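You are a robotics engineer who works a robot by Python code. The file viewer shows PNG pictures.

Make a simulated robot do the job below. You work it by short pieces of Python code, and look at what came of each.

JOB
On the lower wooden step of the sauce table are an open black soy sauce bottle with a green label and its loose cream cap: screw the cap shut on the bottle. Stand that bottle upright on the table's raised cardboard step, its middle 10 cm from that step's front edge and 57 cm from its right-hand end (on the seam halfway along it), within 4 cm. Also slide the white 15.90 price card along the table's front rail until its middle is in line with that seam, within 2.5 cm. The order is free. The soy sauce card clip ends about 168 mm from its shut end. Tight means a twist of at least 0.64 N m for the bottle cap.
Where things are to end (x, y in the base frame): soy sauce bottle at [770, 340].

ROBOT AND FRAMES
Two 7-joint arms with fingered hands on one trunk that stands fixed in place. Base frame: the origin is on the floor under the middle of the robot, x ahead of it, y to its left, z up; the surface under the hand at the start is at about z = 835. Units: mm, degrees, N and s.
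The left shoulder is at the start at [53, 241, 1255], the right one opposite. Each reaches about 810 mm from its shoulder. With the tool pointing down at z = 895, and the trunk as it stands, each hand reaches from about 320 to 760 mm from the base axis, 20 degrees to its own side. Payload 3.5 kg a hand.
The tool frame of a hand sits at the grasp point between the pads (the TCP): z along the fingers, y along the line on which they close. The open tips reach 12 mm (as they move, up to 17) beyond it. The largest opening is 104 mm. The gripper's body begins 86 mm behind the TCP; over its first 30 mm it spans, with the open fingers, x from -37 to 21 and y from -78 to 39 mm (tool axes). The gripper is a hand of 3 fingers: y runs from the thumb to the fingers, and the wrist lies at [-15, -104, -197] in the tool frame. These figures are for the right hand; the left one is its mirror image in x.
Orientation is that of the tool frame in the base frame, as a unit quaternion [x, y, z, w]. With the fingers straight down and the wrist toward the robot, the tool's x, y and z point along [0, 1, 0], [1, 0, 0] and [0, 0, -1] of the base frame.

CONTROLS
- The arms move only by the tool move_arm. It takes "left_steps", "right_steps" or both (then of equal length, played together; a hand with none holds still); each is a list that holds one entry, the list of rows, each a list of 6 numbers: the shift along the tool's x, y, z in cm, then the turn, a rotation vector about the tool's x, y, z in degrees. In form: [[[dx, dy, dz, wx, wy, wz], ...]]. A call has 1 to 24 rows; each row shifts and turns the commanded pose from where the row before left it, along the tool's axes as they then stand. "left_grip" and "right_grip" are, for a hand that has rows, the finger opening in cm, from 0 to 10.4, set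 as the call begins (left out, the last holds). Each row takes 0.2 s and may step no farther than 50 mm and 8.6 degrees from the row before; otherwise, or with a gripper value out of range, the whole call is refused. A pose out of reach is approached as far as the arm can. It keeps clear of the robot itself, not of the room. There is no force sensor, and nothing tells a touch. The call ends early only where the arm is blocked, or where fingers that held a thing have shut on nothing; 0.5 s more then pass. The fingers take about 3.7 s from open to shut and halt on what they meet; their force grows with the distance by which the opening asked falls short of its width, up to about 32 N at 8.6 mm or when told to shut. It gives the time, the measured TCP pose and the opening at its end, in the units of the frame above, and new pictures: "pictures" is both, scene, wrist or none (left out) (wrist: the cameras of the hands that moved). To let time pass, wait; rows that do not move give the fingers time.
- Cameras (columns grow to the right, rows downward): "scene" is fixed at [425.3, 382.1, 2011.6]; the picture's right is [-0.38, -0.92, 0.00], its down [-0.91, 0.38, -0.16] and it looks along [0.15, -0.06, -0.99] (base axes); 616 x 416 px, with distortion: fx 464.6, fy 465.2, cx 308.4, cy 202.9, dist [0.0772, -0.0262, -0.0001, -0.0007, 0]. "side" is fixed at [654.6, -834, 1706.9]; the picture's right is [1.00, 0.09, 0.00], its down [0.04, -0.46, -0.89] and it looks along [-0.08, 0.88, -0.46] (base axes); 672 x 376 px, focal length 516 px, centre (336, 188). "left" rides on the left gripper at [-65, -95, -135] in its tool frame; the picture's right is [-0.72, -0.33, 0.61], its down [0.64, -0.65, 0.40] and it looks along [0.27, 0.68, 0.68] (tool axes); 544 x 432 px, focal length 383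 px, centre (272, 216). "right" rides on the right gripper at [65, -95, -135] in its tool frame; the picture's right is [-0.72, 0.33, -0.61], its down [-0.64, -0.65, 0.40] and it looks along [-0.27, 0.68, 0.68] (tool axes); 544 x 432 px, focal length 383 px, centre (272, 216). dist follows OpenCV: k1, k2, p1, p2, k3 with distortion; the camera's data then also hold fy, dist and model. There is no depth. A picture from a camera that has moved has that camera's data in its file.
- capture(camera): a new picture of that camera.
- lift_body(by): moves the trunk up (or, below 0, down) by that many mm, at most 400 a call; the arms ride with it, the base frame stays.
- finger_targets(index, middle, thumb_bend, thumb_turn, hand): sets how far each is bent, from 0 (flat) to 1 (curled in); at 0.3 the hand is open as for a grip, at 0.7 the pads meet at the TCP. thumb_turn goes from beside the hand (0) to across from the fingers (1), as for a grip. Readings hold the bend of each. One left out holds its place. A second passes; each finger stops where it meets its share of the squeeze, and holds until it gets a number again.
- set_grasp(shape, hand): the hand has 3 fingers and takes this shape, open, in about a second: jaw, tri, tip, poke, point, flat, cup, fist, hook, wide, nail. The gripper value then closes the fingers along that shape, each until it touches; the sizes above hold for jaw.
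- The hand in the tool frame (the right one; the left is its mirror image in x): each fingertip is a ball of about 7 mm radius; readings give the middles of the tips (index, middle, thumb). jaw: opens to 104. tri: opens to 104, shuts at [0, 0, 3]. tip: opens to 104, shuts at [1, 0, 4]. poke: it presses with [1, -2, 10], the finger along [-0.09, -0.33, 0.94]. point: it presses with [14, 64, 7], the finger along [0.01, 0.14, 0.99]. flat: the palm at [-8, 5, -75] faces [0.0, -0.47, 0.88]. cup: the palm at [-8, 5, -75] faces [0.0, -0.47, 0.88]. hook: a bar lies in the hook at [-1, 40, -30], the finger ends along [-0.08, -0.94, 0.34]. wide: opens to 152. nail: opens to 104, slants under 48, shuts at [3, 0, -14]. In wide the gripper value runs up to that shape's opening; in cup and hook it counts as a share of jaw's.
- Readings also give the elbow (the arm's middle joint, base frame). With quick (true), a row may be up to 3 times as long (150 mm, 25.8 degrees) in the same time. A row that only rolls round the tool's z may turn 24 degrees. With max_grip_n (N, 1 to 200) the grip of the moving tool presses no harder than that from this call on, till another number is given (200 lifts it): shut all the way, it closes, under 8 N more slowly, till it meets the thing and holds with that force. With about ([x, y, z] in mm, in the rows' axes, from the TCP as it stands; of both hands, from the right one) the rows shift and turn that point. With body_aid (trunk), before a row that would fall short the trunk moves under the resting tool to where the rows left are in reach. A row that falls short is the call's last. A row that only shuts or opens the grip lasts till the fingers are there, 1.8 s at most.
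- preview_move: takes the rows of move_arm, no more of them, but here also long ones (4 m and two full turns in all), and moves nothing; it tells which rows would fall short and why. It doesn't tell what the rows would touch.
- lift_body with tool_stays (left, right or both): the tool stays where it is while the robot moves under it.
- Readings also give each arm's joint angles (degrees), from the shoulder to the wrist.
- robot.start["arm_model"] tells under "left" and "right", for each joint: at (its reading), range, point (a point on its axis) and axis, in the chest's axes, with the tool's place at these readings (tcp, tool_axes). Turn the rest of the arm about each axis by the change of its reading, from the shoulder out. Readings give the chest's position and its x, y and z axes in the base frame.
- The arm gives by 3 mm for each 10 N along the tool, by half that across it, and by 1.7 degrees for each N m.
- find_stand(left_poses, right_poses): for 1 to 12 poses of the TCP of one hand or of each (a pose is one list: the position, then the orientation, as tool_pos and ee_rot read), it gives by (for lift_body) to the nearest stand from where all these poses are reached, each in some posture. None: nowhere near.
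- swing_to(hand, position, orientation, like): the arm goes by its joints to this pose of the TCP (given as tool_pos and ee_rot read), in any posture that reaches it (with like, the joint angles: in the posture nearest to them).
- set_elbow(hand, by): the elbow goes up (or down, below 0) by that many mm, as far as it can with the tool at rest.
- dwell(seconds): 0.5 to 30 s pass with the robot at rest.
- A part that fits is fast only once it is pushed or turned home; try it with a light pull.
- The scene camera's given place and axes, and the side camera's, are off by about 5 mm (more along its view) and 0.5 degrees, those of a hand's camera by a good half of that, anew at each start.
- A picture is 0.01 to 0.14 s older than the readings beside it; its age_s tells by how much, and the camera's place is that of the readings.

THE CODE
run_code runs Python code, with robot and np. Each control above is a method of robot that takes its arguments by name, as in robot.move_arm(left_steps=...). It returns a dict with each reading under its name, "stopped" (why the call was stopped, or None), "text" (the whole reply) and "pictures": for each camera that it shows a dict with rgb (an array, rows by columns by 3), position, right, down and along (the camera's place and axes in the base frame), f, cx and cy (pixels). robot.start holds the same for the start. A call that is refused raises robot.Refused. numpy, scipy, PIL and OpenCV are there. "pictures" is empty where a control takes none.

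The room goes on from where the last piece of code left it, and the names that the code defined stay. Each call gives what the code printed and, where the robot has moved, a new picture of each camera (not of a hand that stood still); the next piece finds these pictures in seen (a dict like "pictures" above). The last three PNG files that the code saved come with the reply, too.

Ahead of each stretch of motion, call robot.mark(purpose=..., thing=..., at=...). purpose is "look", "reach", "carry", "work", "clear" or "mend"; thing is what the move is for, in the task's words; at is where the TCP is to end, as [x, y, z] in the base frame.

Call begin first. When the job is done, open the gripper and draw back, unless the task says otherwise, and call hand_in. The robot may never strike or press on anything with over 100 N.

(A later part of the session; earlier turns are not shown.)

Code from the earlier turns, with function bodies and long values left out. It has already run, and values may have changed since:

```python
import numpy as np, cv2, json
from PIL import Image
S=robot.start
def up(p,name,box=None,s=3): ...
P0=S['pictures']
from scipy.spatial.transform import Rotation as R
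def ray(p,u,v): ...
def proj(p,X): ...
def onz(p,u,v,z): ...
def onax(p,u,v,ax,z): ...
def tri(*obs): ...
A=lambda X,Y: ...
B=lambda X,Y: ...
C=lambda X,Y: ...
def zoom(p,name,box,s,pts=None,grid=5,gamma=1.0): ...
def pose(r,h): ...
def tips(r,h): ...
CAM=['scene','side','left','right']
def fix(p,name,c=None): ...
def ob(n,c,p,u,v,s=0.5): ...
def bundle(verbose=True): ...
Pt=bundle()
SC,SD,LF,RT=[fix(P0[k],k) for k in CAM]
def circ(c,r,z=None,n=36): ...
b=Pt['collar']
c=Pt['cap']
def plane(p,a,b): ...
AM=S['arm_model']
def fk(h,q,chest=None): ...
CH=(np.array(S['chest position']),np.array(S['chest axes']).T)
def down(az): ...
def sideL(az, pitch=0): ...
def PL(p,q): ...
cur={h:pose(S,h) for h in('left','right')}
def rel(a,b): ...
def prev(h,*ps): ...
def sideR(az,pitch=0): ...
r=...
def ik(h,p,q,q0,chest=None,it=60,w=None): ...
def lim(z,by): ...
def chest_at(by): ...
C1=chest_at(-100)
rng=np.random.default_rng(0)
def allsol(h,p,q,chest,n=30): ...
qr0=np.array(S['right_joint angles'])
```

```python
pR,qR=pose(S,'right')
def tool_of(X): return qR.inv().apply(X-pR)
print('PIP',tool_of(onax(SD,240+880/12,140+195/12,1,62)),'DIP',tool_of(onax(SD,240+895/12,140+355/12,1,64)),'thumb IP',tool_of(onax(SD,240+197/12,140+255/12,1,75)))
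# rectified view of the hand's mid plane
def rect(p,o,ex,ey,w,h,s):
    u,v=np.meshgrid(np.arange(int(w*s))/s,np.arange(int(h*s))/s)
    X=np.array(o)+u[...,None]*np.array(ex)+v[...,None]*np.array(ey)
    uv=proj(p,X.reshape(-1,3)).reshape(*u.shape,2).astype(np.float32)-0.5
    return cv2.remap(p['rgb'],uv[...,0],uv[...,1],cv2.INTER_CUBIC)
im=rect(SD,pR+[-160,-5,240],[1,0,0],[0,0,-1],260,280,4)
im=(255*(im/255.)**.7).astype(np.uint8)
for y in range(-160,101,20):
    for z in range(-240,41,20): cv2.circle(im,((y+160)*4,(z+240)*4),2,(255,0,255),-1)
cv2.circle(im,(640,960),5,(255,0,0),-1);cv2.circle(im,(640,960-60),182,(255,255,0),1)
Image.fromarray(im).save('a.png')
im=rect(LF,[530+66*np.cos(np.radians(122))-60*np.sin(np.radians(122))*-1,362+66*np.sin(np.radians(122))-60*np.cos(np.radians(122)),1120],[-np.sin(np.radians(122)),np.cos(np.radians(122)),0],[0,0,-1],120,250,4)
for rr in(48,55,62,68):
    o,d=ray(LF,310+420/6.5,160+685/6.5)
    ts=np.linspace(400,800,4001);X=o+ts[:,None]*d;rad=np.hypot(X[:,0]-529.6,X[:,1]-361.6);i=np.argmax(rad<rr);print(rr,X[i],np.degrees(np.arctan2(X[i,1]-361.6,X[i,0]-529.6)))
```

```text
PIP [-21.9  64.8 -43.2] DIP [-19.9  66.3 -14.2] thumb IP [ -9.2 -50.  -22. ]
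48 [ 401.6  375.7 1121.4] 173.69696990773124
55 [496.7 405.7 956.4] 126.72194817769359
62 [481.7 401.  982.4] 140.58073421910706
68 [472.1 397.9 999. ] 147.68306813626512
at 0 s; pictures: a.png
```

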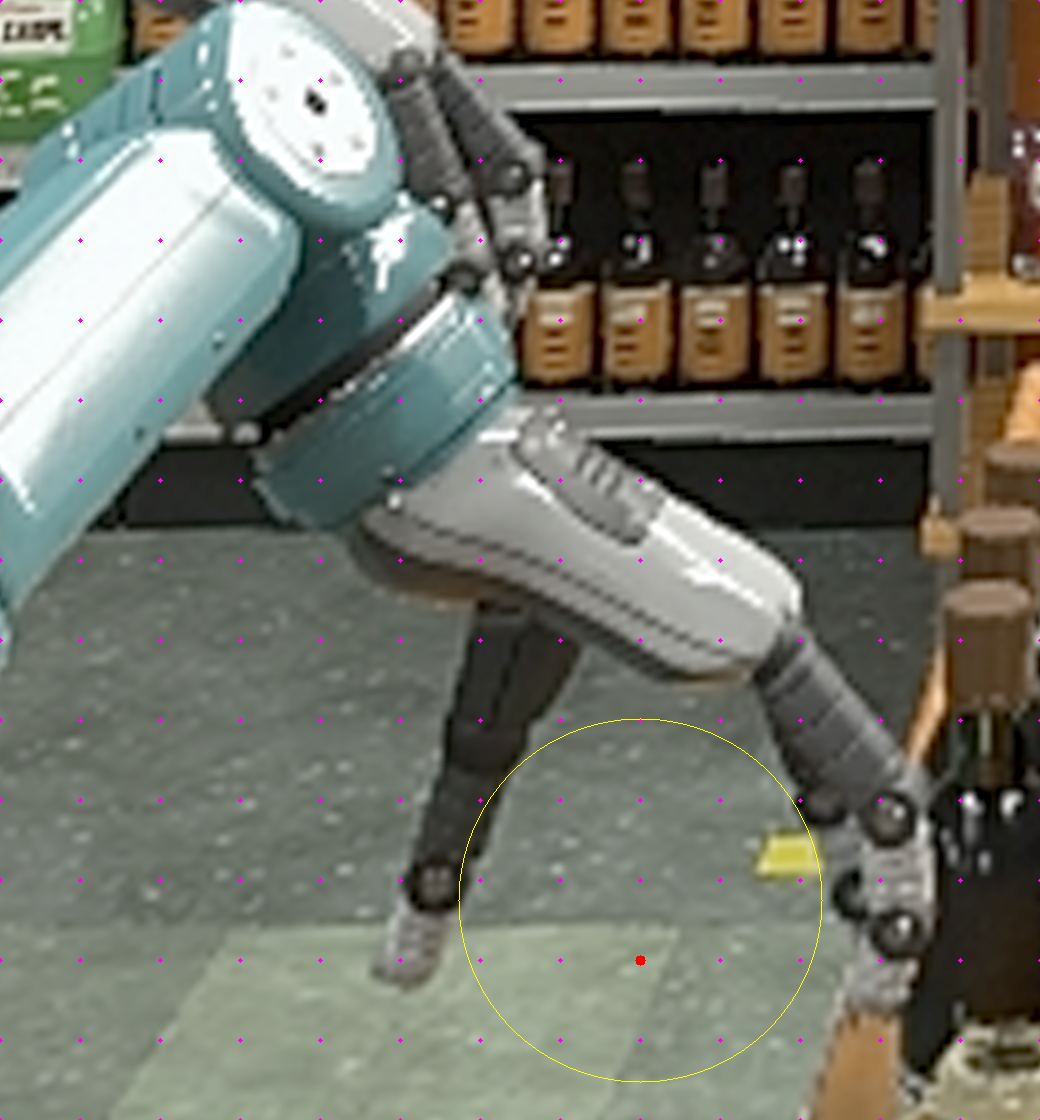

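```python
def sub2(a1,a2,a3,Rt):
    # Rt = R(a1,t1) R(a2,t2) R(a3,t3)
    w=Rt@a3;c=a1@w
    par=a2*(a2@a3);Aa=a1@(a3-par);Bb=a1@np.cross(a2,a3);Cc=c-a1@par
    n=np.hypot(Aa,Bb);ph=np.arctan2(Bb,Aa);dd=np.arccos(np.clip(Cc/n,-1,1));out=[]
    def ang(a,u,v):
        u=u-a*(a@u);v=v-a*(a@v);return np.arctan2(a@np.cross(u,v),u@v)
    for t2 in(ph+dd,ph-dd):
        R2=R.from_rotvec(a2*t2).as_matrix();t1=ang(a1,R2@a3,w);R3=(R.from_rotvec(a1*t1).as_matrix()@R2).T@Rt
        out.append(np.degrees([t1,t2,R.from_matrix(R3).as_rotvec()@a3]))
    return out
wrap=lambda a:(a+180)%360-180
def circle_ik(h,p,q,chest,step=8):
    m=AM[h];at=np.array(m['at']);ax=np.array(m['axis']);ax/=np.linalg.norm(ax,axis=1)[:,None];pt=np.array(m['point']);lo,hi=np.array(m['range']).T
    cp,ca=chest;pc=ca.T@(np.array(p,float)-cp);Mc=ca.T@q.as_matrix();M0=np.array(m['tool_axes']).T
    W=pc+Mc@M0.T@(pt[5]-np.array(m['tcp']));Sh=pt[1];d=np.linalg.norm(W-Sh)
    c=(d*d-303**2-280**2)/(2*303*280)
    if abs(c)>1: return []
    q4=np.degrees(np.arccos(c));R4=R.from_rotvec(ax[3]*np.radians(q4-at[3])).as_matrix()
    W0=pt[3]+R4@(pt[5]-pt[3])-Sh;u=(W-Sh)/d
    Rb=R.align_vectors([u],[W0/np.linalg.norm(W0)])[0].as_matrix();out=[]
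    for ps in range(0,360,step):
        Rs=R.from_rotvec(u*np.radians(ps)).as_matrix()@Rb
        for s in sub2(ax[0],ax[1],ax[2],Rs):
            s=wrap(s+at[:3])
            if (s<lo[:3]).any() or (s>hi[:3]).any(): continue
            for w in sub2(ax[4],ax[5],ax[6],(Rs@R4).T@Mc@M0.T):
                x=np.r_[s,q4,wrap(w+at[4:])];mg=np.minimum(x-lo,hi-x).min()
                if mg>0: out.append((mg,x,cp+ca@(Sh+Rs@(pt[3]-Sh))))
    return sorted(out,key=lambda t:-t[0])
def show(nm,h,p,q,ch):
    o=circle_ik(h,p,q,ch);seen_=set();print(nm,'none' if not o else '')
    for mg,x,el in o:
        k=(x[1]>90,x[5]>0)
        if k not in seen_: seen_.add(k);print('   ',round(mg),x,el)
C2=chest_at(-200)
show('B hold','right',[529,375,950],sideR(95,5),C2)
for az in range(120,-140,-20):
    o=circle_ik('left',[530,362,1108],down(az),C2);o2=circle_ik('right',[490,0,1108],down(az),C1)
    print(az,(round(o[0][0]),o[0][1]) if o else None,(round(o2[0][0]),o2[0][1]) if o2 else None)
show('clip','left',[395,210,868],down(0),C1);show('clip end','left',[395,340,868],down(0),C1)
show('start','left',[330,376,1231],down(0),C1)
show('grasp','left',[537,351,915],sideL(-55,13),C1)
```

```text
B hold none
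120 (7, array([154.2, -16.4, 135.2,  54.7,   1.5, 100.6, -89.4])) (29, array([ 126.9,    6. , -111. ,   52.5,  -22.1,   85.1,  101.9]))
100 (4, array([ 163. ,  -18.6,  142.8,   66.8,   -2.9,   84.4, -102.9])) (38, array([122.1,  14.9, -95.7,  66.2, -42.6,  74. , 129.9]))
80 (5, array([ 164.9,   31.4, -133.7,   77. ,  -80.1,  107.1,  -78.7])) (43, array([118.8,  19.8, -87.3,  77.7, 118.6, -67.6, -21.2]))
60 (9, array([ -19. ,  137.9,   61.3,   84.7,   88.6, -106.1,   86.6])) (45, array([120. ,  21.6, -86.7,  86.5, 103.4, -64.8,   7.9]))
40 (15, array([ -13.8,  132.3,   57.9,   89.2,  -88.8,   94.7, -111. ])) (43, array([121.2,  20.2, -86. ,  92. ,  89.3, -69.6,  36.3]))
20 (22, array([ -18.2,  124.7,   67.3,   90.2,  -88.8,   90.4, -131.2])) (39, array([ 128. ,   16. ,  -92.9,   93.6,  -94.8,   73.9, -118.7]))
0 (26, array([-17.7, 121. ,  66.8,  87.5,  99.9, -83.5,  26. ])) (32, array([134. ,   9.4, -99.1,  91.1, -93.2,  80.5, -97.8]))
-20 (28, array([-30.8, 118.4,  84.1,  81.4, 104.6, -87.1,   3.3])) (24, array([ 138.5,    1.4, -104.9,   84.8,  -86.9,   87.4,  -81.2]))
-40 (26, array([-26.6, 120.8,  73.7,  72.5, 120.9, -86.2, -22.2])) (16, array([ 141.3,   -6.8, -110.9,   75.4,  -77.6,   94.2,  -68.2]))
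-60 (21, array([-26.8, 126.1,  67. ,  61.4, -44.8,  92.3, 133.3])) (9, array([ 138.1,  -13. , -111.6,   63.4,  -73.4,  105.6,  -56.3]))
-80 (13, array([ 153.8,   44.9, -127.5,   48.4,  -27.8,  101.9,  107.9])) (2, array([ 136.9,  -20.1, -119.5,   49.2,  -62.7,  113.1,  -46.8]))
-100 None None
-120 None None
clip 
    10 [  96.    56.9 -111.1  134.1 -147.8   71.7  -88. ] [ 266.3  478.7 1129.9]
    10 [  96.    56.9 -111.1  134.1   32.2  -71.7   92. ] [ 266.3  478.7 1129.9]
    9 [ -57.3  136.2   36.9  134.1 -148.9   59.6  -66.8] [ 301.3  436.7 1220.7]
    9 [-57.3 136.2  36.9 134.1  31.1 -59.6 113.2] [ 301.3  436.7 1220.7]
clip end 
    16 [   5.6   78.5  -12.3  128.3 -136.8   57.5 -130.5] [ 103.3  534.9 1085. ]
    16 [  5.6  78.5 -12.3 128.3  43.2 -57.5  49.5] [ 103.3  534.9 1085. ]
    16 [ -32.2  100.5   14.1  128.3 -142.1   42.8 -108.5] [ 142.6  535.8 1180.2]
    16 [-32.2 100.5  14.1 128.3  37.9 -42.8  71.5] [ 142.6  535.8 1180.2]
start 
    25 [ 35.8 116.8  21.1 107.4 117.5 -89.8  25. ] [  41.4  505.  1295.6]
    19 [  28.9  111.3   32.5  107.4  -66.7   95.8 -152.1] [  63.3  516.  1278. ]
    2 [142.5 -21.4  67.  107.4  76.9 112.1  90.4] [ 287.1  155.  1357.6]
    2 [ 142.5  -21.4   67.   107.4 -103.1 -112.1  -89.6] [ 287.1  155.  1357.6]
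grasp 
    49 [ 10.6  67.  -23.6  95.2  46.3   8.8  98.7] [ 108.2  513.7 1025. ]
    49 [  18.8   71.9  -36.9   95.2 -112.   -14.   -98.2] [ 120.   521.9 1048. ]
    4 [-61.5 128.1   2.3  95.2 111.9  61.8  81.8] [ 267.   477.1 1185.2]
    4 [-61.5 128.1   2.3  95.2 -68.1 -61.8 -98.2] [ 267.   477.1 1185.2]
at 0 s; pictures: none, as the robot has not moved
```

```python
for by in(-60,-80):
    for az in (30,40,50): show(f'cap {by} {az}','right',[521,200,855],down(az),chest_at(by))
robot.mark(purpose='reach',thing='white 15.90 price card clip',at=[395,210,875])
r=robot.lift_body(by=-80);print(r['text'])
def upd(r):
    global LAST,CH
    LAST=r;CH=(np.array(r['chest position']),np.array(r['chest axes']).T)
upd(r)
cur={h:pose(r,h) for h in('left','right')}
```

```text
cap -60 30 none
cap -60 40 
    1 [  76.9  -21.5  -88.2   41.9 -129.7   49.  -147. ] [ 321.1 -103.1 1097.1]
    1 [ 76.9 -21.5 -88.2  41.9  50.3 -49.   33. ] [ 321.1 -103.1 1097.1]
cap -60 50 
    2 [  77.1  -20.6  -87.    40.  -120.4   45.7 -163.8] [ 323.7 -107.4 1097.9]
    2 [ 77.1 -20.6 -87.   40.   59.6 -45.7  16.2] [ 323.7 -107.4 1097.9]
cap -80 30 
    1 [  79.7  -22.2  -88.3   46.3 -136.2   57.  -131.4] [ 328.3  -99.9 1085.3]
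    1 [ 79.7 -22.2 -88.3  46.3  43.8 -57.   48.6] [ 328.3  -99.9 1085.3]
cap -80 40 
    3 [  79.9  -20.2  -87.5   46.6 -129.8   52.3 -144.8] [ 333.2 -109.6 1084.9]
    3 [ 79.9 -20.2 -87.5  46.6  50.2 -52.3  35.3] [ 333.2 -109.6 1084.9]
cap -80 50 
    4 [  83.1  -19.1  -92.8   44.9 -115.3   45.9 -158.7] [ 339.5 -114.8 1096.6]
    4 [ 83.1 -19.1 -92.8  44.9  64.7 -45.9  21.4] [ 339.5 -114.8 1096.6]
time: 1.6
left_tool_pos: [297.9, 375.8, 1252.1]
left_ee_rot: [0.708, 0.707, 0.0, 0.001]
left_gripper_width: 103.5
left_shape: jaw
left_bend: [0.3, 0.3, 0.3, 0.97]
left_fingertips: [[-5.8, 58.0, 2.7], [10.6, 58.8, 3.9], [0.5, -58.8, 2.1]]
left_joint angles: [52.2, 110.5, 11.6, 121.3, 117.0, -94.3, 33.3]
left_elbow: [17.6, 519.7, 1272.8]
right_tool_pos: [466.3, 83.1, 1181.5]
right_ee_rot: [0.707, 0.707, 0.001, 0.0]
right_gripper_width: 103.7
right_shape: jaw
right_bend: [0.3, 0.3, 0.3, 0.97]
right_fingertips: [[6.3, 58.1, 3.4], [-10.3, 59.4, 4.0], [-0.6, -58.7, 1.9]]
right_joint angles: [128.9, -1.2, -84.3, 84.3, -97.4, 95.1, -95.1]
right_elbow: [335.3, -207.7, 1331.2]
trunk travel left (down, up): [-270.0, 484.0]
chest position: [53.3, -1.0, 1177.7]
chest axes: [[0.9886, 0.0, -0.1503], [0.0, 1.0, 0.0], [0.1503, 0.0, 0.9886]]
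at 2 s; pictures: scene, right, left, side
```

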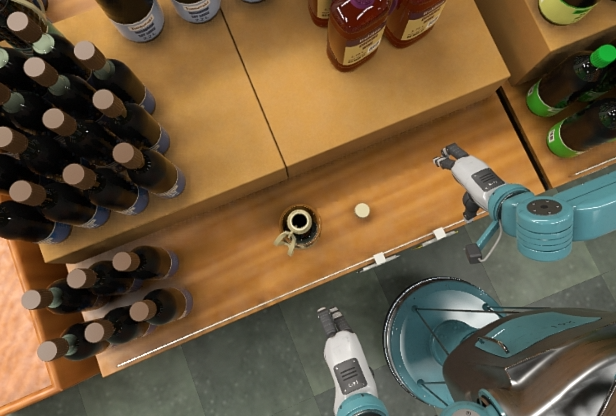

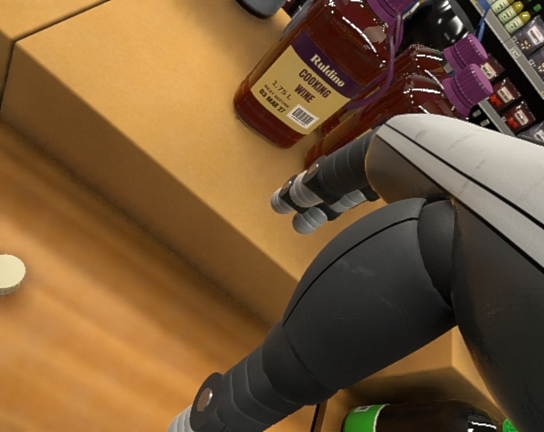

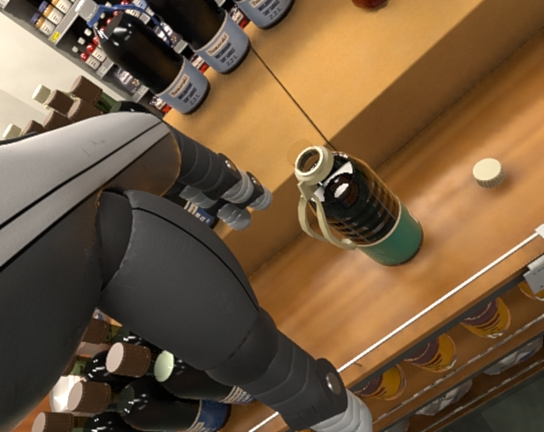

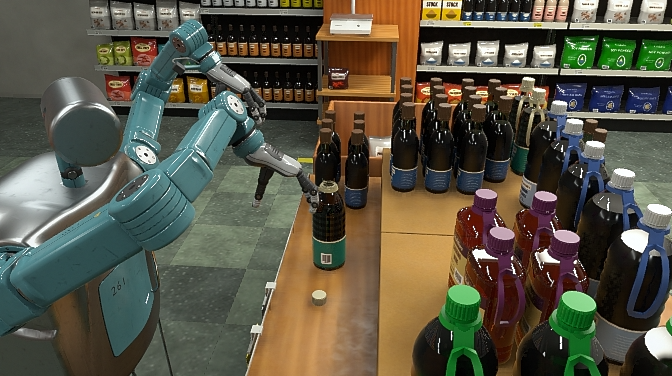

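```python
P1=dict(seen)
L1=fix(P1['left'],'left');R1=fix(P1['right'],'right')
a=zoom(L1,None,(275,130,345,200),10,gamma=.8);b_=zoom(L1,None,(275,130,345,200),10,np.r_[circ(b,17),circ(b,15,1110)],gamma=.8)
Image.fromarray(np.hstack([a,b_])).save('a.png')
a=zoom(L1,None,(460,145,520,205),10,circ(c,18.5),gamma=.8);b_=zoom(R1,None,(0,240,60,300),10,circ(c,18.5),gamma=.8)
a2=zoom(L1,None,(300,115,360,175),10,Pt['seam'],gamma=.8);b2=zoom(R1,None,(0,10,60,70),10,Pt['seam'],gamma=.8)
Image.fromarray(np.vstack([np.hstack([a,b_]),np.hstack([a2,b2])])).save('b.png')
for az in(30,40,50):
    print(az,prev('right',([521,200,950],down(az)),([521,200,853],down(az)))['text'].split('\n')[0])
    print(az,prev('right',([521,200,950],down(az)),([526,208,848],down(az)))['text'].split('\n')[0])
print(prev('left',([385,215,980],down(0)),([395,210,872],down(0)),([395,340,872],down(0)))['text'].split('\n')[0])
for mg,x,el in circle_ik('left',[385,215,980],down(0),CH,10):
    if x[5]<0: print(round(mg),x,el)
```

```text
30 every row is in reach
30 every row is in reach
40 every row is in reach
40 every row is in reach
50 every row is in reach
50 every row is in reach
left hand would fall short: row 1, 2, 3 (row 1: joint 4 at its end (1 is at the shoulder); short by 180.0 mm and 0.0 degrees; another posture of the arm reaches the last pose; with body_aid the robot looks for a place from which the rows are in reach)
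6 [-52.7 122.2  58.7 138.5  56.7 -69.4  88.1] [ 239.3  481.8 1248.6]
6 [ 127.3   57.9 -121.3  138.5   56.7  -69.4   88.1] [ 239.3  481.8 1248.6]
6 [-40.4 127.8  44.3 138.5  57.  -61.3  93.9] [ 238.   465.6 1290.8]
6 [ 139.6   52.2 -135.7  138.5   57.   -61.3   93.9] [ 238.   465.6 1290.8]
6 [-31.8 134.8  33.5 138.5  56.4 -53.3 100.2] [ 236.5  442.3 1329.6]
6 [  52.    46.7  -35.5  138.5   43.1 -107.    57.8] [ 240.4  447.7 1031.6]
6 [  61.3   53.5  -47.   138.5   47.5 -100.1   64.7] [ 240.9  469.6 1071.3]
6 [ 74.5  58.8 -62.3 138.5  51.  -92.8  71. ] [ 241.1  484.3 1114.1]
6 [ 91.8  61.6 -81.7 138.5  53.6 -85.2  76.9] [ 240.8  491.3 1158.8]
6 [ 110.8   61.3 -102.6  138.5   55.5  -77.4   82.5] [ 240.2  490.5 1204.1]
4 [-25.9 142.7  25.3 138.5  54.4 -45.4 107.4] [ 234.7  412.6 1363.7]
2 [  45.7   39.   -26.9  138.5   37.7 -113.2   50. ] [239.6 419.2 996.4]
1 [ 148.2   45.2 -146.5  138.5   56.4  -53.3  100.2] [ 236.5  442.3 1329.6]
at 2 s; pictures: scene, side, a.png, b.png
```

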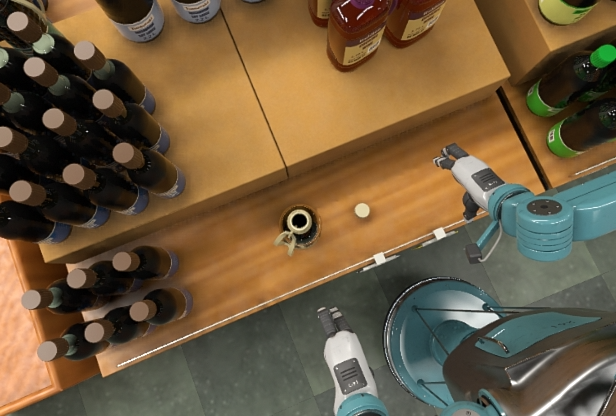

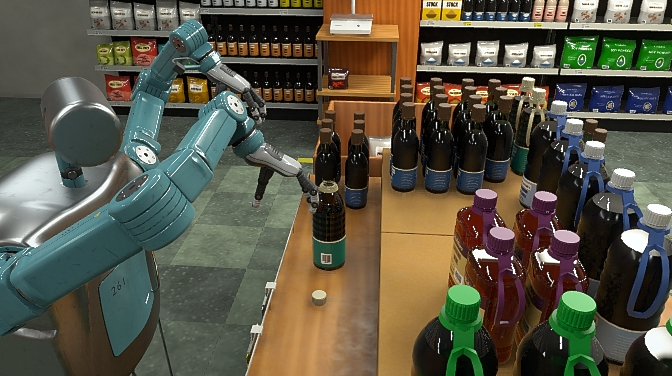

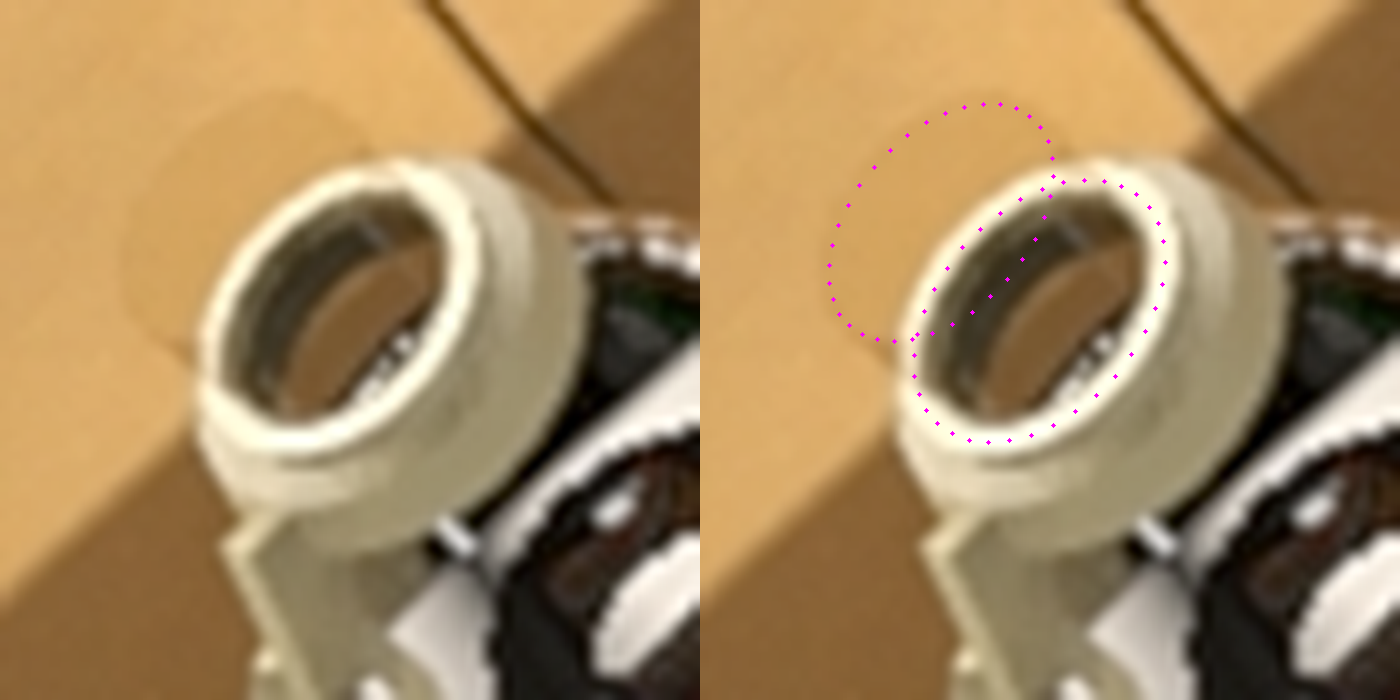

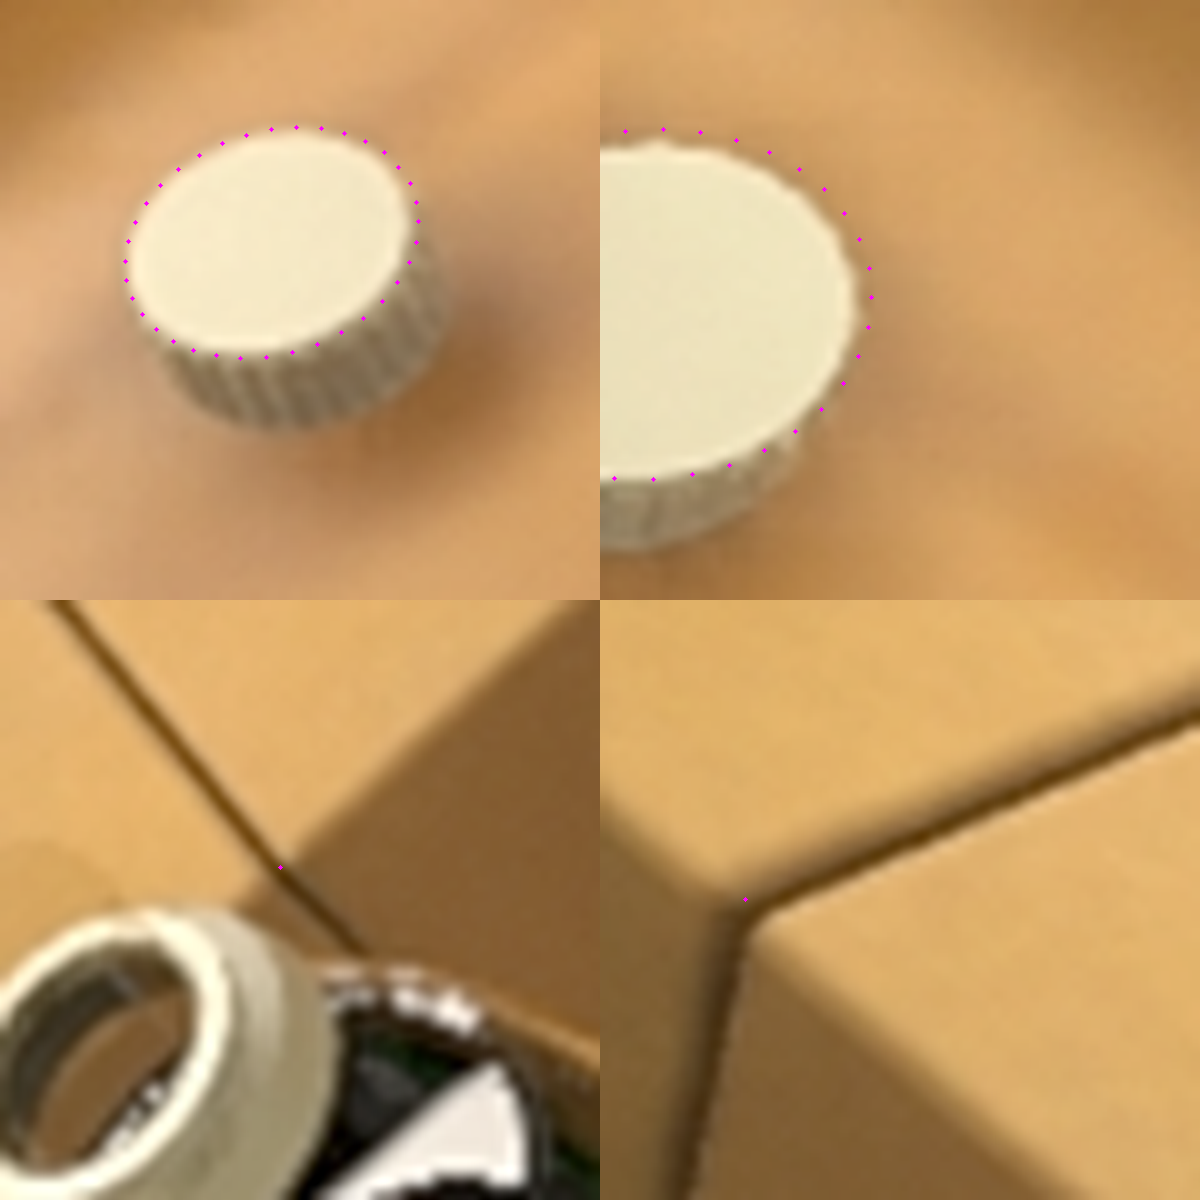

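```python
ql=np.array(LAST['left_joint angles'])
tp=[388,212,945]
sols=[s for s in circle_ik('left',tp,down(0),CH,10) if s[1][5]<0 and s[1][1]<90 and s[1][0]<80]
for mg,x,el in sols:
    print(round(mg),x,el)
    print([np.round(fk('left',ql+(x-ql)*t)[0]).tolist() for t in(.2,.4,.6,.8)])
```

```text
7 [  36.4   37.1  -26.8  137.3   28.8 -107.4   46. ] [211.4 411.1 966.8]
[[351.0, 396.0, 1175.0], [393.0, 387.0, 1096.0], [423.0, 349.0, 1023.0], [439.0, 287.0, 968.0]]
7 [  42.5   44.8  -35.2  137.3   33.8 -102.4   54.5] [ 218.3  440.3 1000.4]
[[349.0, 396.0, 1177.0], [390.0, 387.0, 1098.0], [420.0, 350.0, 1027.0], [437.0, 288.0, 970.0]]
7 [ 51.3  51.6 -46.1 137.3  38.  -96.8  62.4] [ 225.5  463.2 1038.5]
[[347.0, 395.0, 1178.0], [389.0, 386.0, 1101.0], [419.0, 350.0, 1030.0], [437.0, 289.0, 974.0]]
7 [ 63.7  57.  -60.6 137.3  41.4 -90.7  69.8] [ 232.9  478.9 1080.1]
[[347.0, 395.0, 1179.0], [389.0, 385.0, 1103.0], [420.0, 347.0, 1033.0], [438.0, 286.0, 977.0]]
7 [ 79.9  60.2 -78.9 137.3  43.9 -84.2  76.8] [ 240.1  487.1 1123.8]
[[348.0, 394.0, 1179.0], [391.0, 380.0, 1103.0], [423.0, 339.0, 1035.0], [441.0, 278.0, 980.0]]
3 [  32.1   28.8  -20.1  137.3   22.8 -111.6   36.9] [205.  376.4 938.8]
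[[353.0, 398.0, 1174.0], [398.0, 387.0, 1093.0], [428.0, 347.0, 1020.0], [442.0, 284.0, 966.0]]
0 [  29.2   20.3  -14.4  137.3   16.1 -114.8   27.1] [199.4 337.2 917.2]
[[357.0, 399.0, 1173.0], [405.0, 387.0, 1091.0], [436.0, 345.0, 1018.0], [447.0, 281.0, 965.0]]
at 2 s; pictures: none, as the robot has not moved
```

```python
HP=np.array([[0,74,0],[15,74,-40],[-20,74,-40],[0,-68,5],[28,45,-85]])
def clear(P,M):
    X=P+HP@M.T;d=np.hypot(X[:,0]-529.6,X[:,1]-361.6)-46;d2=np.hypot(X[:,0]-480,X[:,1]-405)-8
    dz=np.maximum(X[:,2]-1110,0);return np.hypot(np.minimum(d,d2),dz).min()
for tp in([388,212,945],[350,250,960],[340,280,980],[330,300,1000],[330,320,1040],[345,265,940]):
    sols=[s for s in circle_ik('left',tp,down(0),CH,10) if s[1][5]<0 and 40<s[1][1]<80 and s[1][0]<70]
    for mg,x,el in sols:
        print(tp,round(mg),x,round(min(clear(*fk('left',ql+(x-ql)*t)[:2]) for t in np.linspace(0,1,21))))
```

```text
[388, 212, 945] 7 [  42.5   44.8  -35.2  137.3   33.8 -102.4   54.5] 2
[388, 212, 945] 7 [ 51.3  51.6 -46.1 137.3  38.  -96.8  62.4] 0
[388, 212, 945] 7 [ 63.7  57.  -60.6 137.3  41.4 -90.7  69.8] 1
[330, 320, 1040] 2 [  25.1   63.4   19.5  142.1   71.7 -107.4   40. ] 37
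[330, 320, 1040] 2 [ 16.3  71.9  23.5 142.1  74.7 -98.1  42.9] 37
[330, 320, 1040] 2 [ -2.9  79.8  38.1 142.1  77.3 -88.7  45.2] 35
at 2 s; pictures: none, as the robot has not moved
```

```python
for p1 in([298,376,1252],[340,300,1230],[350,270,1230],[370,280,1190],[385,270,1150],[390,250,1130]):
    q1,e=ik('left',np.array(p1,float),down(0),ql,CH)
    print(p1,q1,round(e),prev('left',(p1,down(0)))['text'].split('\n')[0][:110])
    for tp,az in(([388,212,945],0),([380,210,920],0),([375,215,1000],-15),([365,215,950],-25),([350,225,960],-40)):
        sols=[s for s in circle_ik('left',tp,down(az),CH,10) if s[1][5]<0 and 45<s[1][1]<80 and s[1][0]<70 and s[0]>3]
        for mg,x,el in sols[:1]:
            print('    ',tp,az,round(mg),x,round(min(clear(*fk('left',q1+(x-q1)*t)[:2]) for t in np.linspace(0,1,21))))
```

```text
[298, 376, 1252] [ 52.1 110.4  11.5 121.1 116.8 -94.3  33. ] 0 every row is in reach
     [388, 212, 945] 0 7 [ 51.3  51.6 -46.1 137.3  38.  -96.8  62.4] 0
     [380, 210, 920] 0 6 [ 43.5  50.8 -45.5 137.8  31.2 -94.6  61.6] 1
     [375, 215, 1000] -15 5 [  49.6   49.6  -24.7  138.7   55.6 -101.8   42. ] 8
     [365, 215, 950] -25 6 [ 28.7  46.6 -14.3 138.4  50.4 -92.8  23.4] 6
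     [350, 225, 960] -40 7 [ 24.2  46.3  -2.3 136.5  64.8 -93.5   4.2] 29
[340, 300, 1230] [ 31.4 122.9  22.3 127.3 119.  -75.3  44.1] 0 every row is in reach
     [388, 212, 945] 0 7 [ 51.3  51.6 -46.1 137.3  38.  -96.8  62.4] 0
     [380, 210, 920] 0 6 [ 43.5  50.8 -45.5 137.8  31.2 -94.6  61.6] 0
     [375, 215, 1000] -15 5 [  49.6   49.6  -24.7  138.7   55.6 -101.8   42. ] 12
     [365, 215, 950] -25 6 [ 28.7  46.6 -14.3 138.4  50.4 -92.8  23.4] 12
     [350, 225, 960] -40 7 [ 24.2  46.3  -2.3 136.5  64.8 -93.5   4.2] 34
[350, 270, 1230] [ 25.7 128.9  26.6 127.4 120.9 -70.1  47.8] 0 every row is in reach
     [388, 212, 945] 0 7 [ 51.3  51.6 -46.1 137.3  38.  -96.8  62.4] 0
     [380, 210, 920] 0 6 [ 43.5  50.8 -45.5 137.8  31.2 -94.6  61.6] 0
     [375, 215, 1000] -15 5 [  49.6   49.6  -24.7  138.7   55.6 -101.8   42. ] 10
     [365, 215, 950] -25 6 [ 28.7  46.6 -14.3 138.4  50.4 -92.8  23.4] 11
     [350, 225, 960] -40 7 [ 24.2  46.3  -2.3 136.5  64.8 -93.5   4.2] 32
[370, 280, 1190] [ 22.3 125.7  22.6 131.4 112.5 -65.5  50.7] 0 every row is in reach
     [388, 212, 945] 0 7 [ 51.3  51.6 -46.1 137.3  38.  -96.8  62.4] 0
     [380, 210, 920] 0 6 [ 43.5  50.8 -45.5 137.8  31.2 -94.6  61.6] 0
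     [375, 215, 1000] -15 5 [  49.6   49.6  -24.7  138.7   55.6 -101.8   42. ] 11
     [365, 215, 950] -25 6 [ 28.7  46.6 -14.3 138.4  50.4 -92.8  23.4] 12
     [350, 225, 960] -40 7 [ 24.2  46.3  -2.3 136.5  64.8 -93.5   4.2] 31
[385, 270, 1150] [ 15.8 126.5  21.5 135.5 104.5 -59.1  57.8] 0 every row is in reach
     [388, 212, 945] 0 7 [ 51.3  51.6 -46.1 137.3  38.  -96.8  62.4] 0
     [380, 210, 920] 0 6 [ 43.5  50.8 -45.5 137.8  31.2 -94.6  61.6] 1
     [375, 215, 1000] -15 5 [  49.6   49.6  -24.7  138.7   55.6 -101.8   42. ] 11
     [365, 215, 950] -25 6 [ 28.7  46.6 -14.3 138.4  50.4 -92.8  23.4] 13
     [350, 225, 960] -40 7 [ 24.2  46.3  -2.3 136.5  64.8 -93.5   4.2] 30
[390, 250, 1130] [ 10.6 130.8  23.2 137.9 100.5 -54.1  65.1] 0 every row is in reach
     [388, 212, 945] 0 7 [ 51.3  51.6 -46.1 137.3  38.  -96.8  62.4] 0
     [380, 210, 920] 0 6 [ 43.5  50.8 -45.5 137.8  31.2 -94.6  61.6] 0
     [375, 215, 1000] -15 5 [  49.6   49.6  -24.7  138.7   55.6 -101.8   42. ] 9
     [365, 215, 950] -25 6 [ 28.7  46.6 -14.3 138.4  50.4 -92.8  23.4] 12
     [350, 225, 960] -40 7 [ 24.2  46.3  -2.3 136.5  64.8 -93.5   4.2] 29
at 2 s; pictures: scene, side
```

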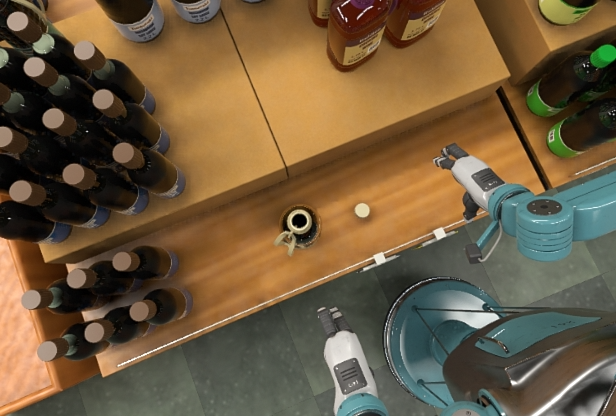

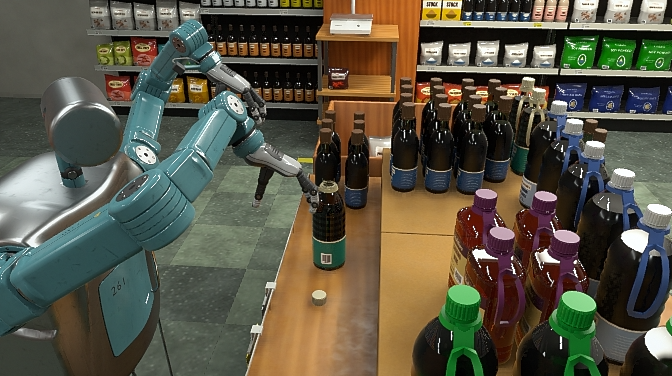

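```python
for tp,az in(([350,255,960],-90),([340,260,950],-90),([360,250,940],-90),([345,255,960],-75)):
    sols=[s for s in circle_ik('left',tp,down(az),CH,10) if s[1][5]<0 and 35<s[1][1]<80 and s[1][0]<70 and s[0]>3]
    for mg,x,el in sols:
        print('    ',tp,az,round(mg),x,el,round(min(clear(*fk('left',ql+(x-ql)*t)[:2]) for t in np.linspace(0,1,21))),[np.round(fk('left',ql+(x-ql)*t)[0]).tolist() for t in(.33,.66)])
zoom(L1,'a.png',(484,215,544,305),11,[[408,222,872],[382,222,872],[383,265,845],[383,265,835],[383,275,835]],gamma=.7)
print(onax(LF,484+635/12,250+400/12,0,384),onax(LF,484+585/12,250+503/12,0,382))
```

```text
[350, 255, 960] -90 30 [ 44.2  65.7 -27.5 114.5 105.5 -84.6 -51.6] [ 173.1  508.9 1078.6] 62 [[345.0, 378.0, 1164.0], [381.0, 346.0, 1062.0]]
     [350, 255, 960] -90 30 [ 57.8  72.2 -46.  114.5 110.9 -76.3 -54.3] [ 170.6  520.4 1116.5] 63 [[344.0, 378.0, 1163.0], [381.0, 343.0, 1062.0]]
     [350, 255, 960] -90 22 [ 37.9  58.1 -16.  114.5 100.5 -93.1 -49.6] [ 178.1  491.5 1043.3] 62 [[345.0, 380.0, 1163.0], [381.0, 348.0, 1061.0]]
     [350, 255, 960] -90 13 [  35.    50.2   -7.8  114.5   95.7 -101.7  -48.4] [ 185.6  468.8 1011.7] 61 [[345.0, 382.0, 1163.0], [380.0, 350.0, 1059.0]]
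     [350, 255, 960] -90 5 [  34.1   42.1   -1.3  114.5   90.9 -110.3  -47.9] [195.2 441.4 984.6] 60 [[344.0, 385.0, 1162.0], [380.0, 353.0, 1058.0]]
     [340, 260, 950] -90 28 [ 36.6  65.6 -21.1 116.  104.2 -85.  -52.9] [ 159.4  510.  1069.1] 64 [[345.0, 378.0, 1161.0], [377.0, 348.0, 1055.0]]
     [340, 260, 950] -90 28 [ 47.9  72.8 -37.4 116.  109.4 -76.7 -55.4] [ 157.6  522.5 1107.1] 64 [[344.0, 377.0, 1160.0], [377.0, 347.0, 1055.0]]
     [340, 260, 950] -90 21 [ 31.8  57.8 -11.1 116.   99.3 -93.6 -51.1] [ 164.1  491.8 1033.7] 63 [[345.0, 380.0, 1160.0], [376.0, 350.0, 1054.0]]
     [340, 260, 950] -90 13 [  30.    49.7   -3.9  116.    94.6 -102.3  -50. ] [ 171.5  468.2 1002. ] 63 [[344.0, 382.0, 1160.0], [376.0, 352.0, 1052.0]]
     [340, 260, 950] -90 4 [  29.9   41.5    2.   116.    89.9 -111.   -49.6] [181.3 440.2 975.1] 63 [[344.0, 385.0, 1159.0], [376.0, 355.0, 1051.0]]
     [360, 250, 940] -90 32 [ 55.8  69.3 -47.  112.3 107.8 -75.  -55.3] [ 179.1  514.2 1103.2] 52 [[351.0, 379.0, 1159.0], [391.0, 343.0, 1049.0]]
     [360, 250, 940] -90 32 [ 43.6  63.  -29.7 112.3 102.2 -83.3 -53.1] [ 179.3  501.7 1066.1] 51 [[351.0, 381.0, 1159.0], [391.0, 347.0, 1049.0]]
     [360, 250, 940] -90 23 [ 37.2  55.6 -18.2 112.3  97.  -91.8 -51.6] [ 181.9  483.4 1031.7] 50 [[351.0, 383.0, 1159.0], [391.0, 349.0, 1048.0]]
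     [360, 250, 940] -90 15 [  34.1   47.9   -9.8  112.3   91.9 -100.4  -51. ] [ 187.1  459.9 1000.9] 50 [[351.0, 385.0, 1159.0], [391.0, 352.0, 1046.0]]
     [360, 250, 940] -90 6 [  32.9   39.9   -2.9  112.3   86.8 -108.9  -51.1] [194.5 431.9 974.6] 49 [[351.0, 388.0, 1158.0], [391.0, 354.0, 1045.0]]
     [345, 255, 960] -75 23 [ 27.9  60.   -6.7 121.3  94.9 -87.  -36.2] [ 150.8  499.  1038.9] 56 [[349.0, 373.0, 1162.0], [382.0, 341.0, 1060.0]]
     [345, 255, 960] -75 23 [ 31.6  68.2 -15.5 121.3  99.5 -78.1 -37.3] [ 145.   516.8 1075.9] 56 [[350.0, 371.0, 1163.0], [383.0, 340.0, 1061.0]]
     [345, 255, 960] -75 23 [ 42.5  76.  -31.3 121.3 104.4 -69.3 -39.2] [ 142.2  528.5 1115.6] 56 [[349.0, 371.0, 1163.0], [383.0, 339.0, 1062.0]]
     [345, 255, 960] -75 19 [ 27.   51.6  -0.5 121.3  90.6 -96.  -35.7] [ 159.3  475.7 1005.6] 56 [[348.0, 375.0, 1161.0], [381.0, 343.0, 1058.0]]
     [345, 255, 960] -75 10 [  27.4   43.2    4.6  121.3   86.1 -105.   -36. ] [170.4 447.6 977.2] 56 [[348.0, 378.0, 1161.0], [381.0, 346.0, 1057.0]]
[384.  255.7 856.6] [382.  266.1 842.3]
at 2 s; pictures: a.png
```

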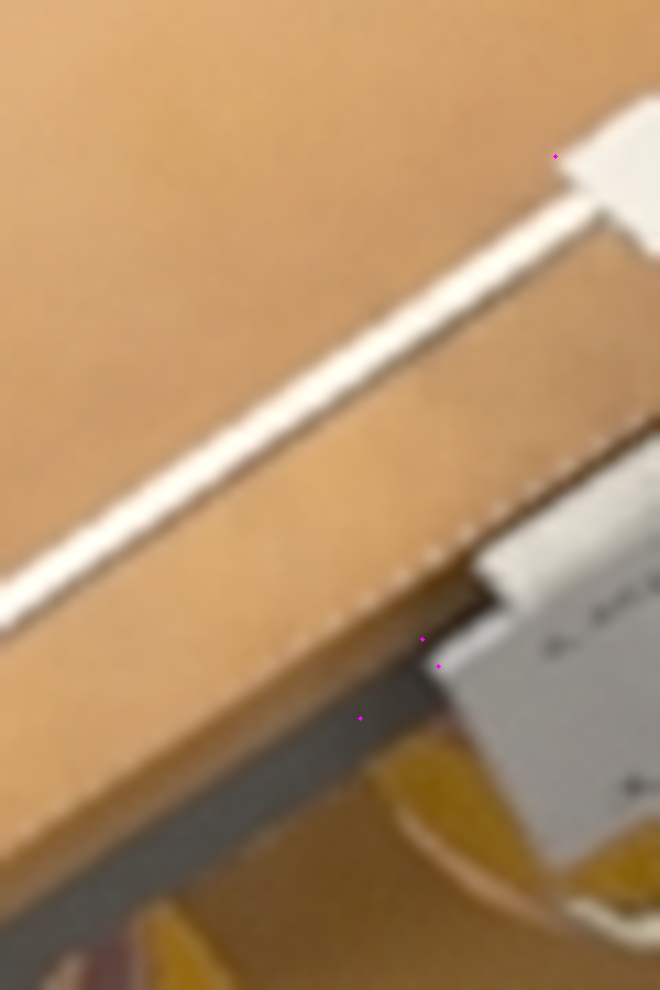

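```python
robot.mark(purpose='reach',thing='white 15.90 price card clip',at=[381,240,870])
r=robot.swing_to(hand='left',position=[350,252,955],orientation=[float(v) for v in down(-90).as_quat()],like=[42,64,-26,115,104,-85,-52])
print(r['text']);upd(r);cur['left']=(np.array([350,252,955.]),down(-90))
```

```text
time: 3.7
left_tool_pos: [349.9, 252.1, 954.7]
left_ee_rot: [1.0, 0.0, 0.0, -0.002]
left_gripper_width: 103.5
left_shape: jaw
left_bend: [0.3, 0.3, 0.3, 0.97]
left_fingertips: [[-5.8, 58.0, 2.7], [10.6, 58.8, 3.9], [0.5, -58.8, 2.1]]
left_joint angles: [31.4, 65.6, -15.4, 126.6, 103.1, -84.2, -44.3]
left_elbow: [150.8, 513.8, 1062.3]
right_tool_pos: [467.3, 82.7, 1180.1]
right_ee_rot: [0.708, 0.706, 0.001, 0.0]
right_gripper_width: 103.7
right_shape: jaw
right_bend: [0.3, 0.3, 0.3, 0.97]
right_fingertips: [[6.3, 58.1, 3.4], [-10.3, 59.4, 4.0], [-0.6, -58.7, 1.9]]
right_joint angles: [129.2, -1.2, -84.1, 84.1, -97.2, 95.3, -95.3]
right_elbow: [333.6, -203.2, 1327.4]
trunk travel left (down, up): [-270.0, 484.0]
chest position: [55.7, 0.1, 1176.8]
chest axes: [[0.9883, 0.0, -0.1528], [0.0, 1.0, 0.0], [0.1528, 0.0, 0.9883]]
at 4 s; pictures: scene, left, side
```

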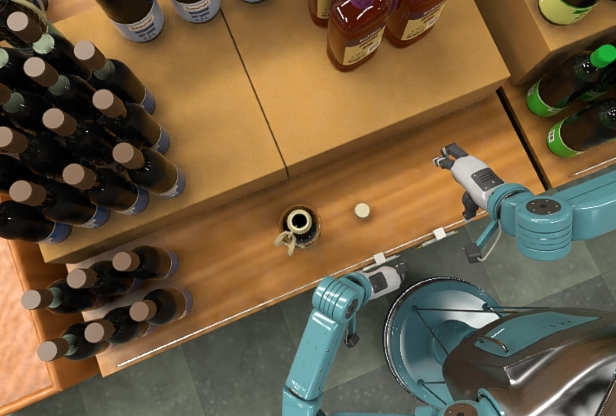

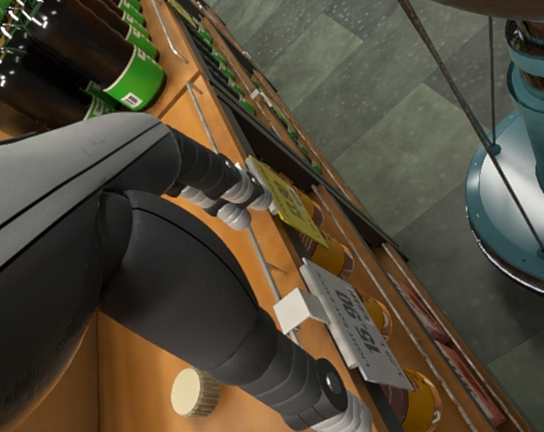

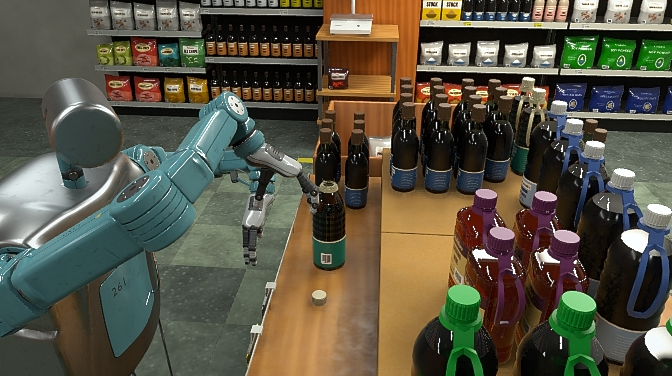

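```python
P2=dict(seen);L2=fix(P2['left'],'left')
cl=[[408,222,871],[382,222,871],[408,198,871],[382,198,871],[403,100,868],[403,140,868],[403,250,868]]
zoom(L2,'a.png',(240,230,420,400),7,cl,gamma=.8)
zoom(L2,'b.png',(160,360,230,425),10,circ(c,18.5),gamma=.8)
```

```text
at 4 s; pictures: a.png, b.png
```

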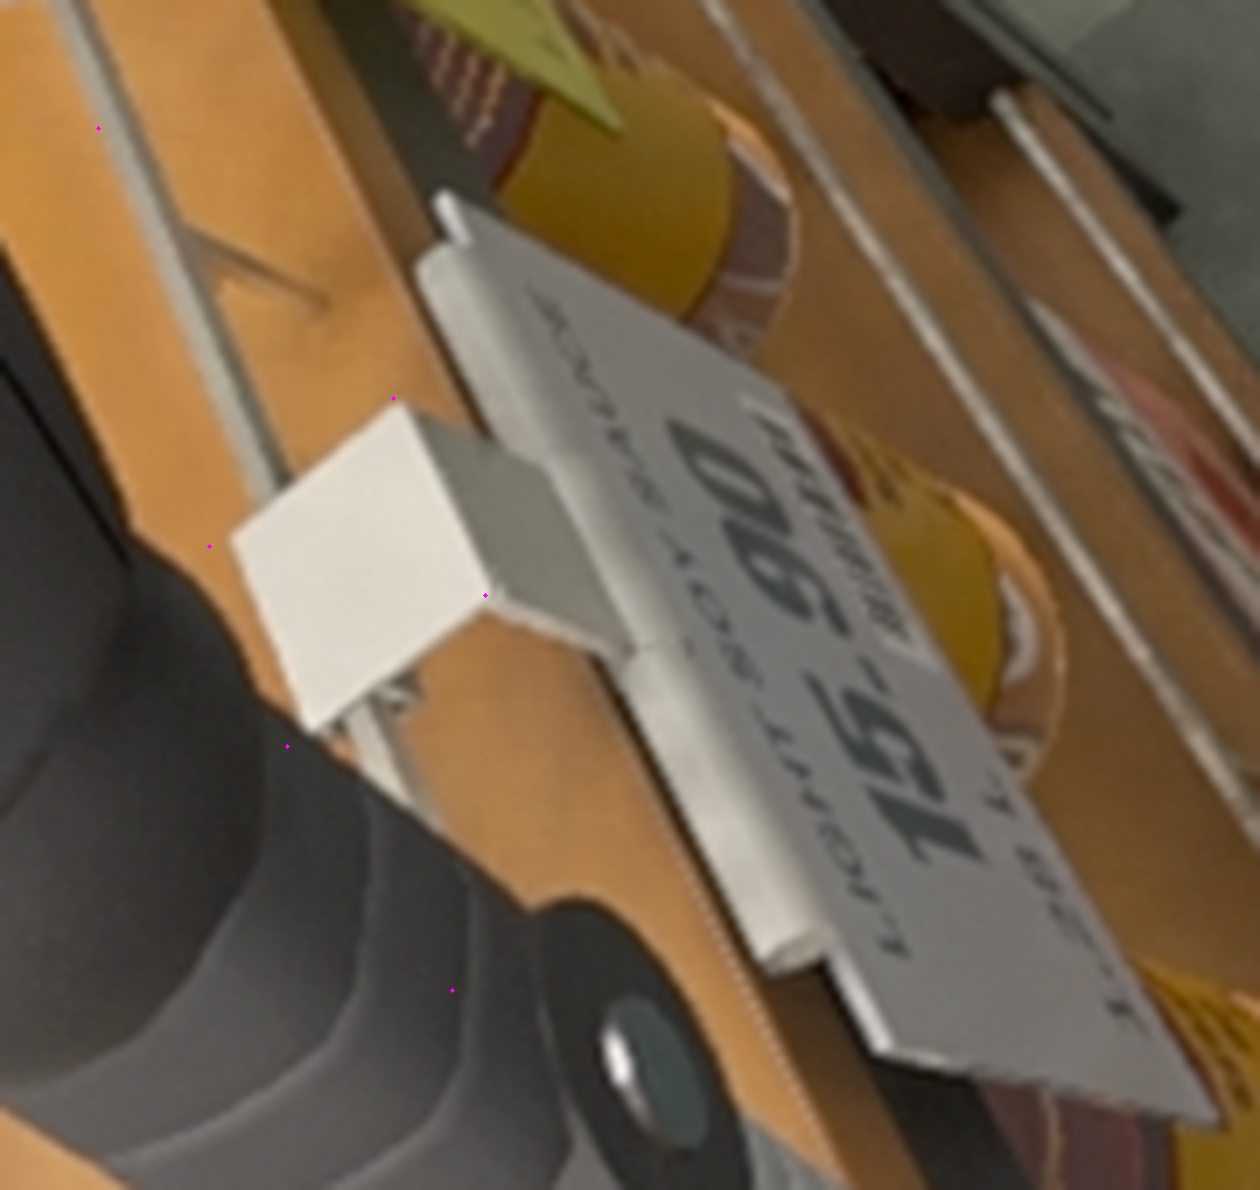

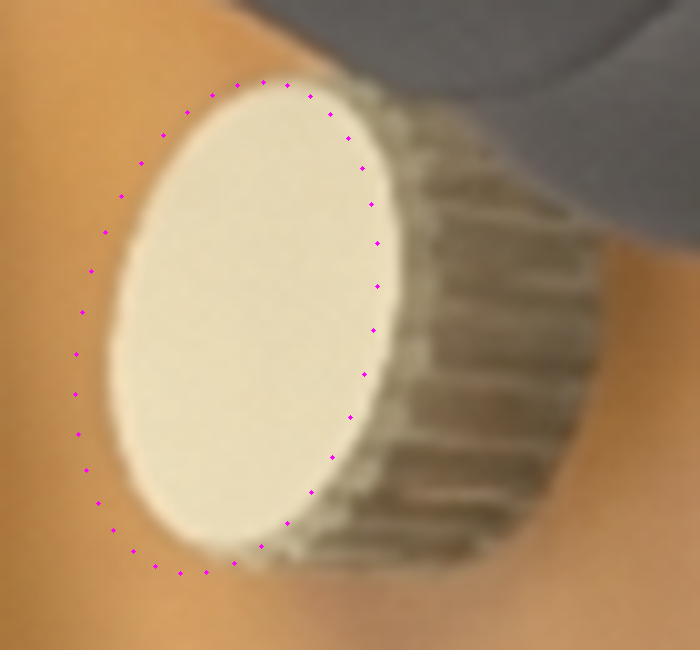

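```python
ob('cap','left',P1['left'],460+270/10,145+242/10);ob('cap','right',P1['right'],(632-600)/10,240+312/10,.8)
ob('seam','left',P1['left'],300+282/10,115+(873-600)/10);ob('seam','right',P1['right'],(742-600)/10,10+(912-600)/10,.7)
ob('collar','left',P1['left'],275+341/10,130+309/10)
ob('cap','left',P2['left'],160+255/10,360+313/10,.7);ob('clip1','left',P2['left'],240+357/7,230+565/7,.7)
Pt=bundle()
L2=fix(P2['left'],'left');L1=fix(P1['left'],'left');SC,SD,LF,RT=[fix(P0[k],k) for k in CAM]
zc=Pt['clip1'][2]
for u,v in[(400,402),(232,540),(312,733),(492,590)]: print('clip',onz(L2,240+u/7,230+v/7,zc))
print('bar end',tri((L2,240+765/7,230+955/7),(L1,484+480/11,215+562/11)))
print('card corner',tri((L2,240+882/7,230+1050/7),(L1,484+428/11,215+662/11)))
for u,v in[(440,192),(882,1050),(632,655),(550,462),(430,255),(775,950)]: print(onax(L2,240+u/7,230+v/7,0,383))
```

```text
scene [-1.52, 0.6, -3.74, -0.38, -0.11, 0.07]
side [3.49, -1.44, 1.29, -0.21, -0.03, 0.01]
left [-1.06, 2.63, 2.83, -0.1, -0.21, 0.12]
right [1.03, -0.01, 9.43, -0.0, 0.1, -0.07]
b1 [ 585.8  705.4 1106.7]
b2 [ 485.1  706.1 1106.6]
b3 [ 589.3  795.8 1103.4]
b4 [ 481.6  794.1 1106.2]
b5 [ 736.7  598.5 1234.6]
b6 [ 585.3  883.1 1104.6]
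cap [519.9 200.3 856.3]
clip1 [394.1 210.3 869.7]
clip2 [393.7  51.2 869.3]
collar [ 529.7  361.5 1089.2]
seam [671.9 339.8 962.6]
w1 [ 873.1   93.5 1222.7]
[('rth', 'scene', [-0.6, -1.5]), ('lmid', 'left', [1.5, -0.4]), ('lind', 'left', [-0.4, 1.4]), ('rmid', 'right', [-0.2, -1.0]), ('b3', 'left', [0.4, -1.2])]
clip [382.3 198.3 869.7]
clip [406.3 198.6 869.7]
clip [406.  222.  869.7]
clip [382.1 221.6 869.7]
bar end (array([384.2, 255.2, 845.2]), array([0.7, 0.7]))
card corner (array([380.2, 266.3, 839.9]), array([0.7, 0.7]))
[383.  150.1 828.7]
[383.  263.2 830.4]
[383.  221.5 842. ]
[383.  195.1 837.6]
[383.  166.  841.6]
[383.  254.7 843.6]
at 4 s; pictures: none, as the robot has not moved
```

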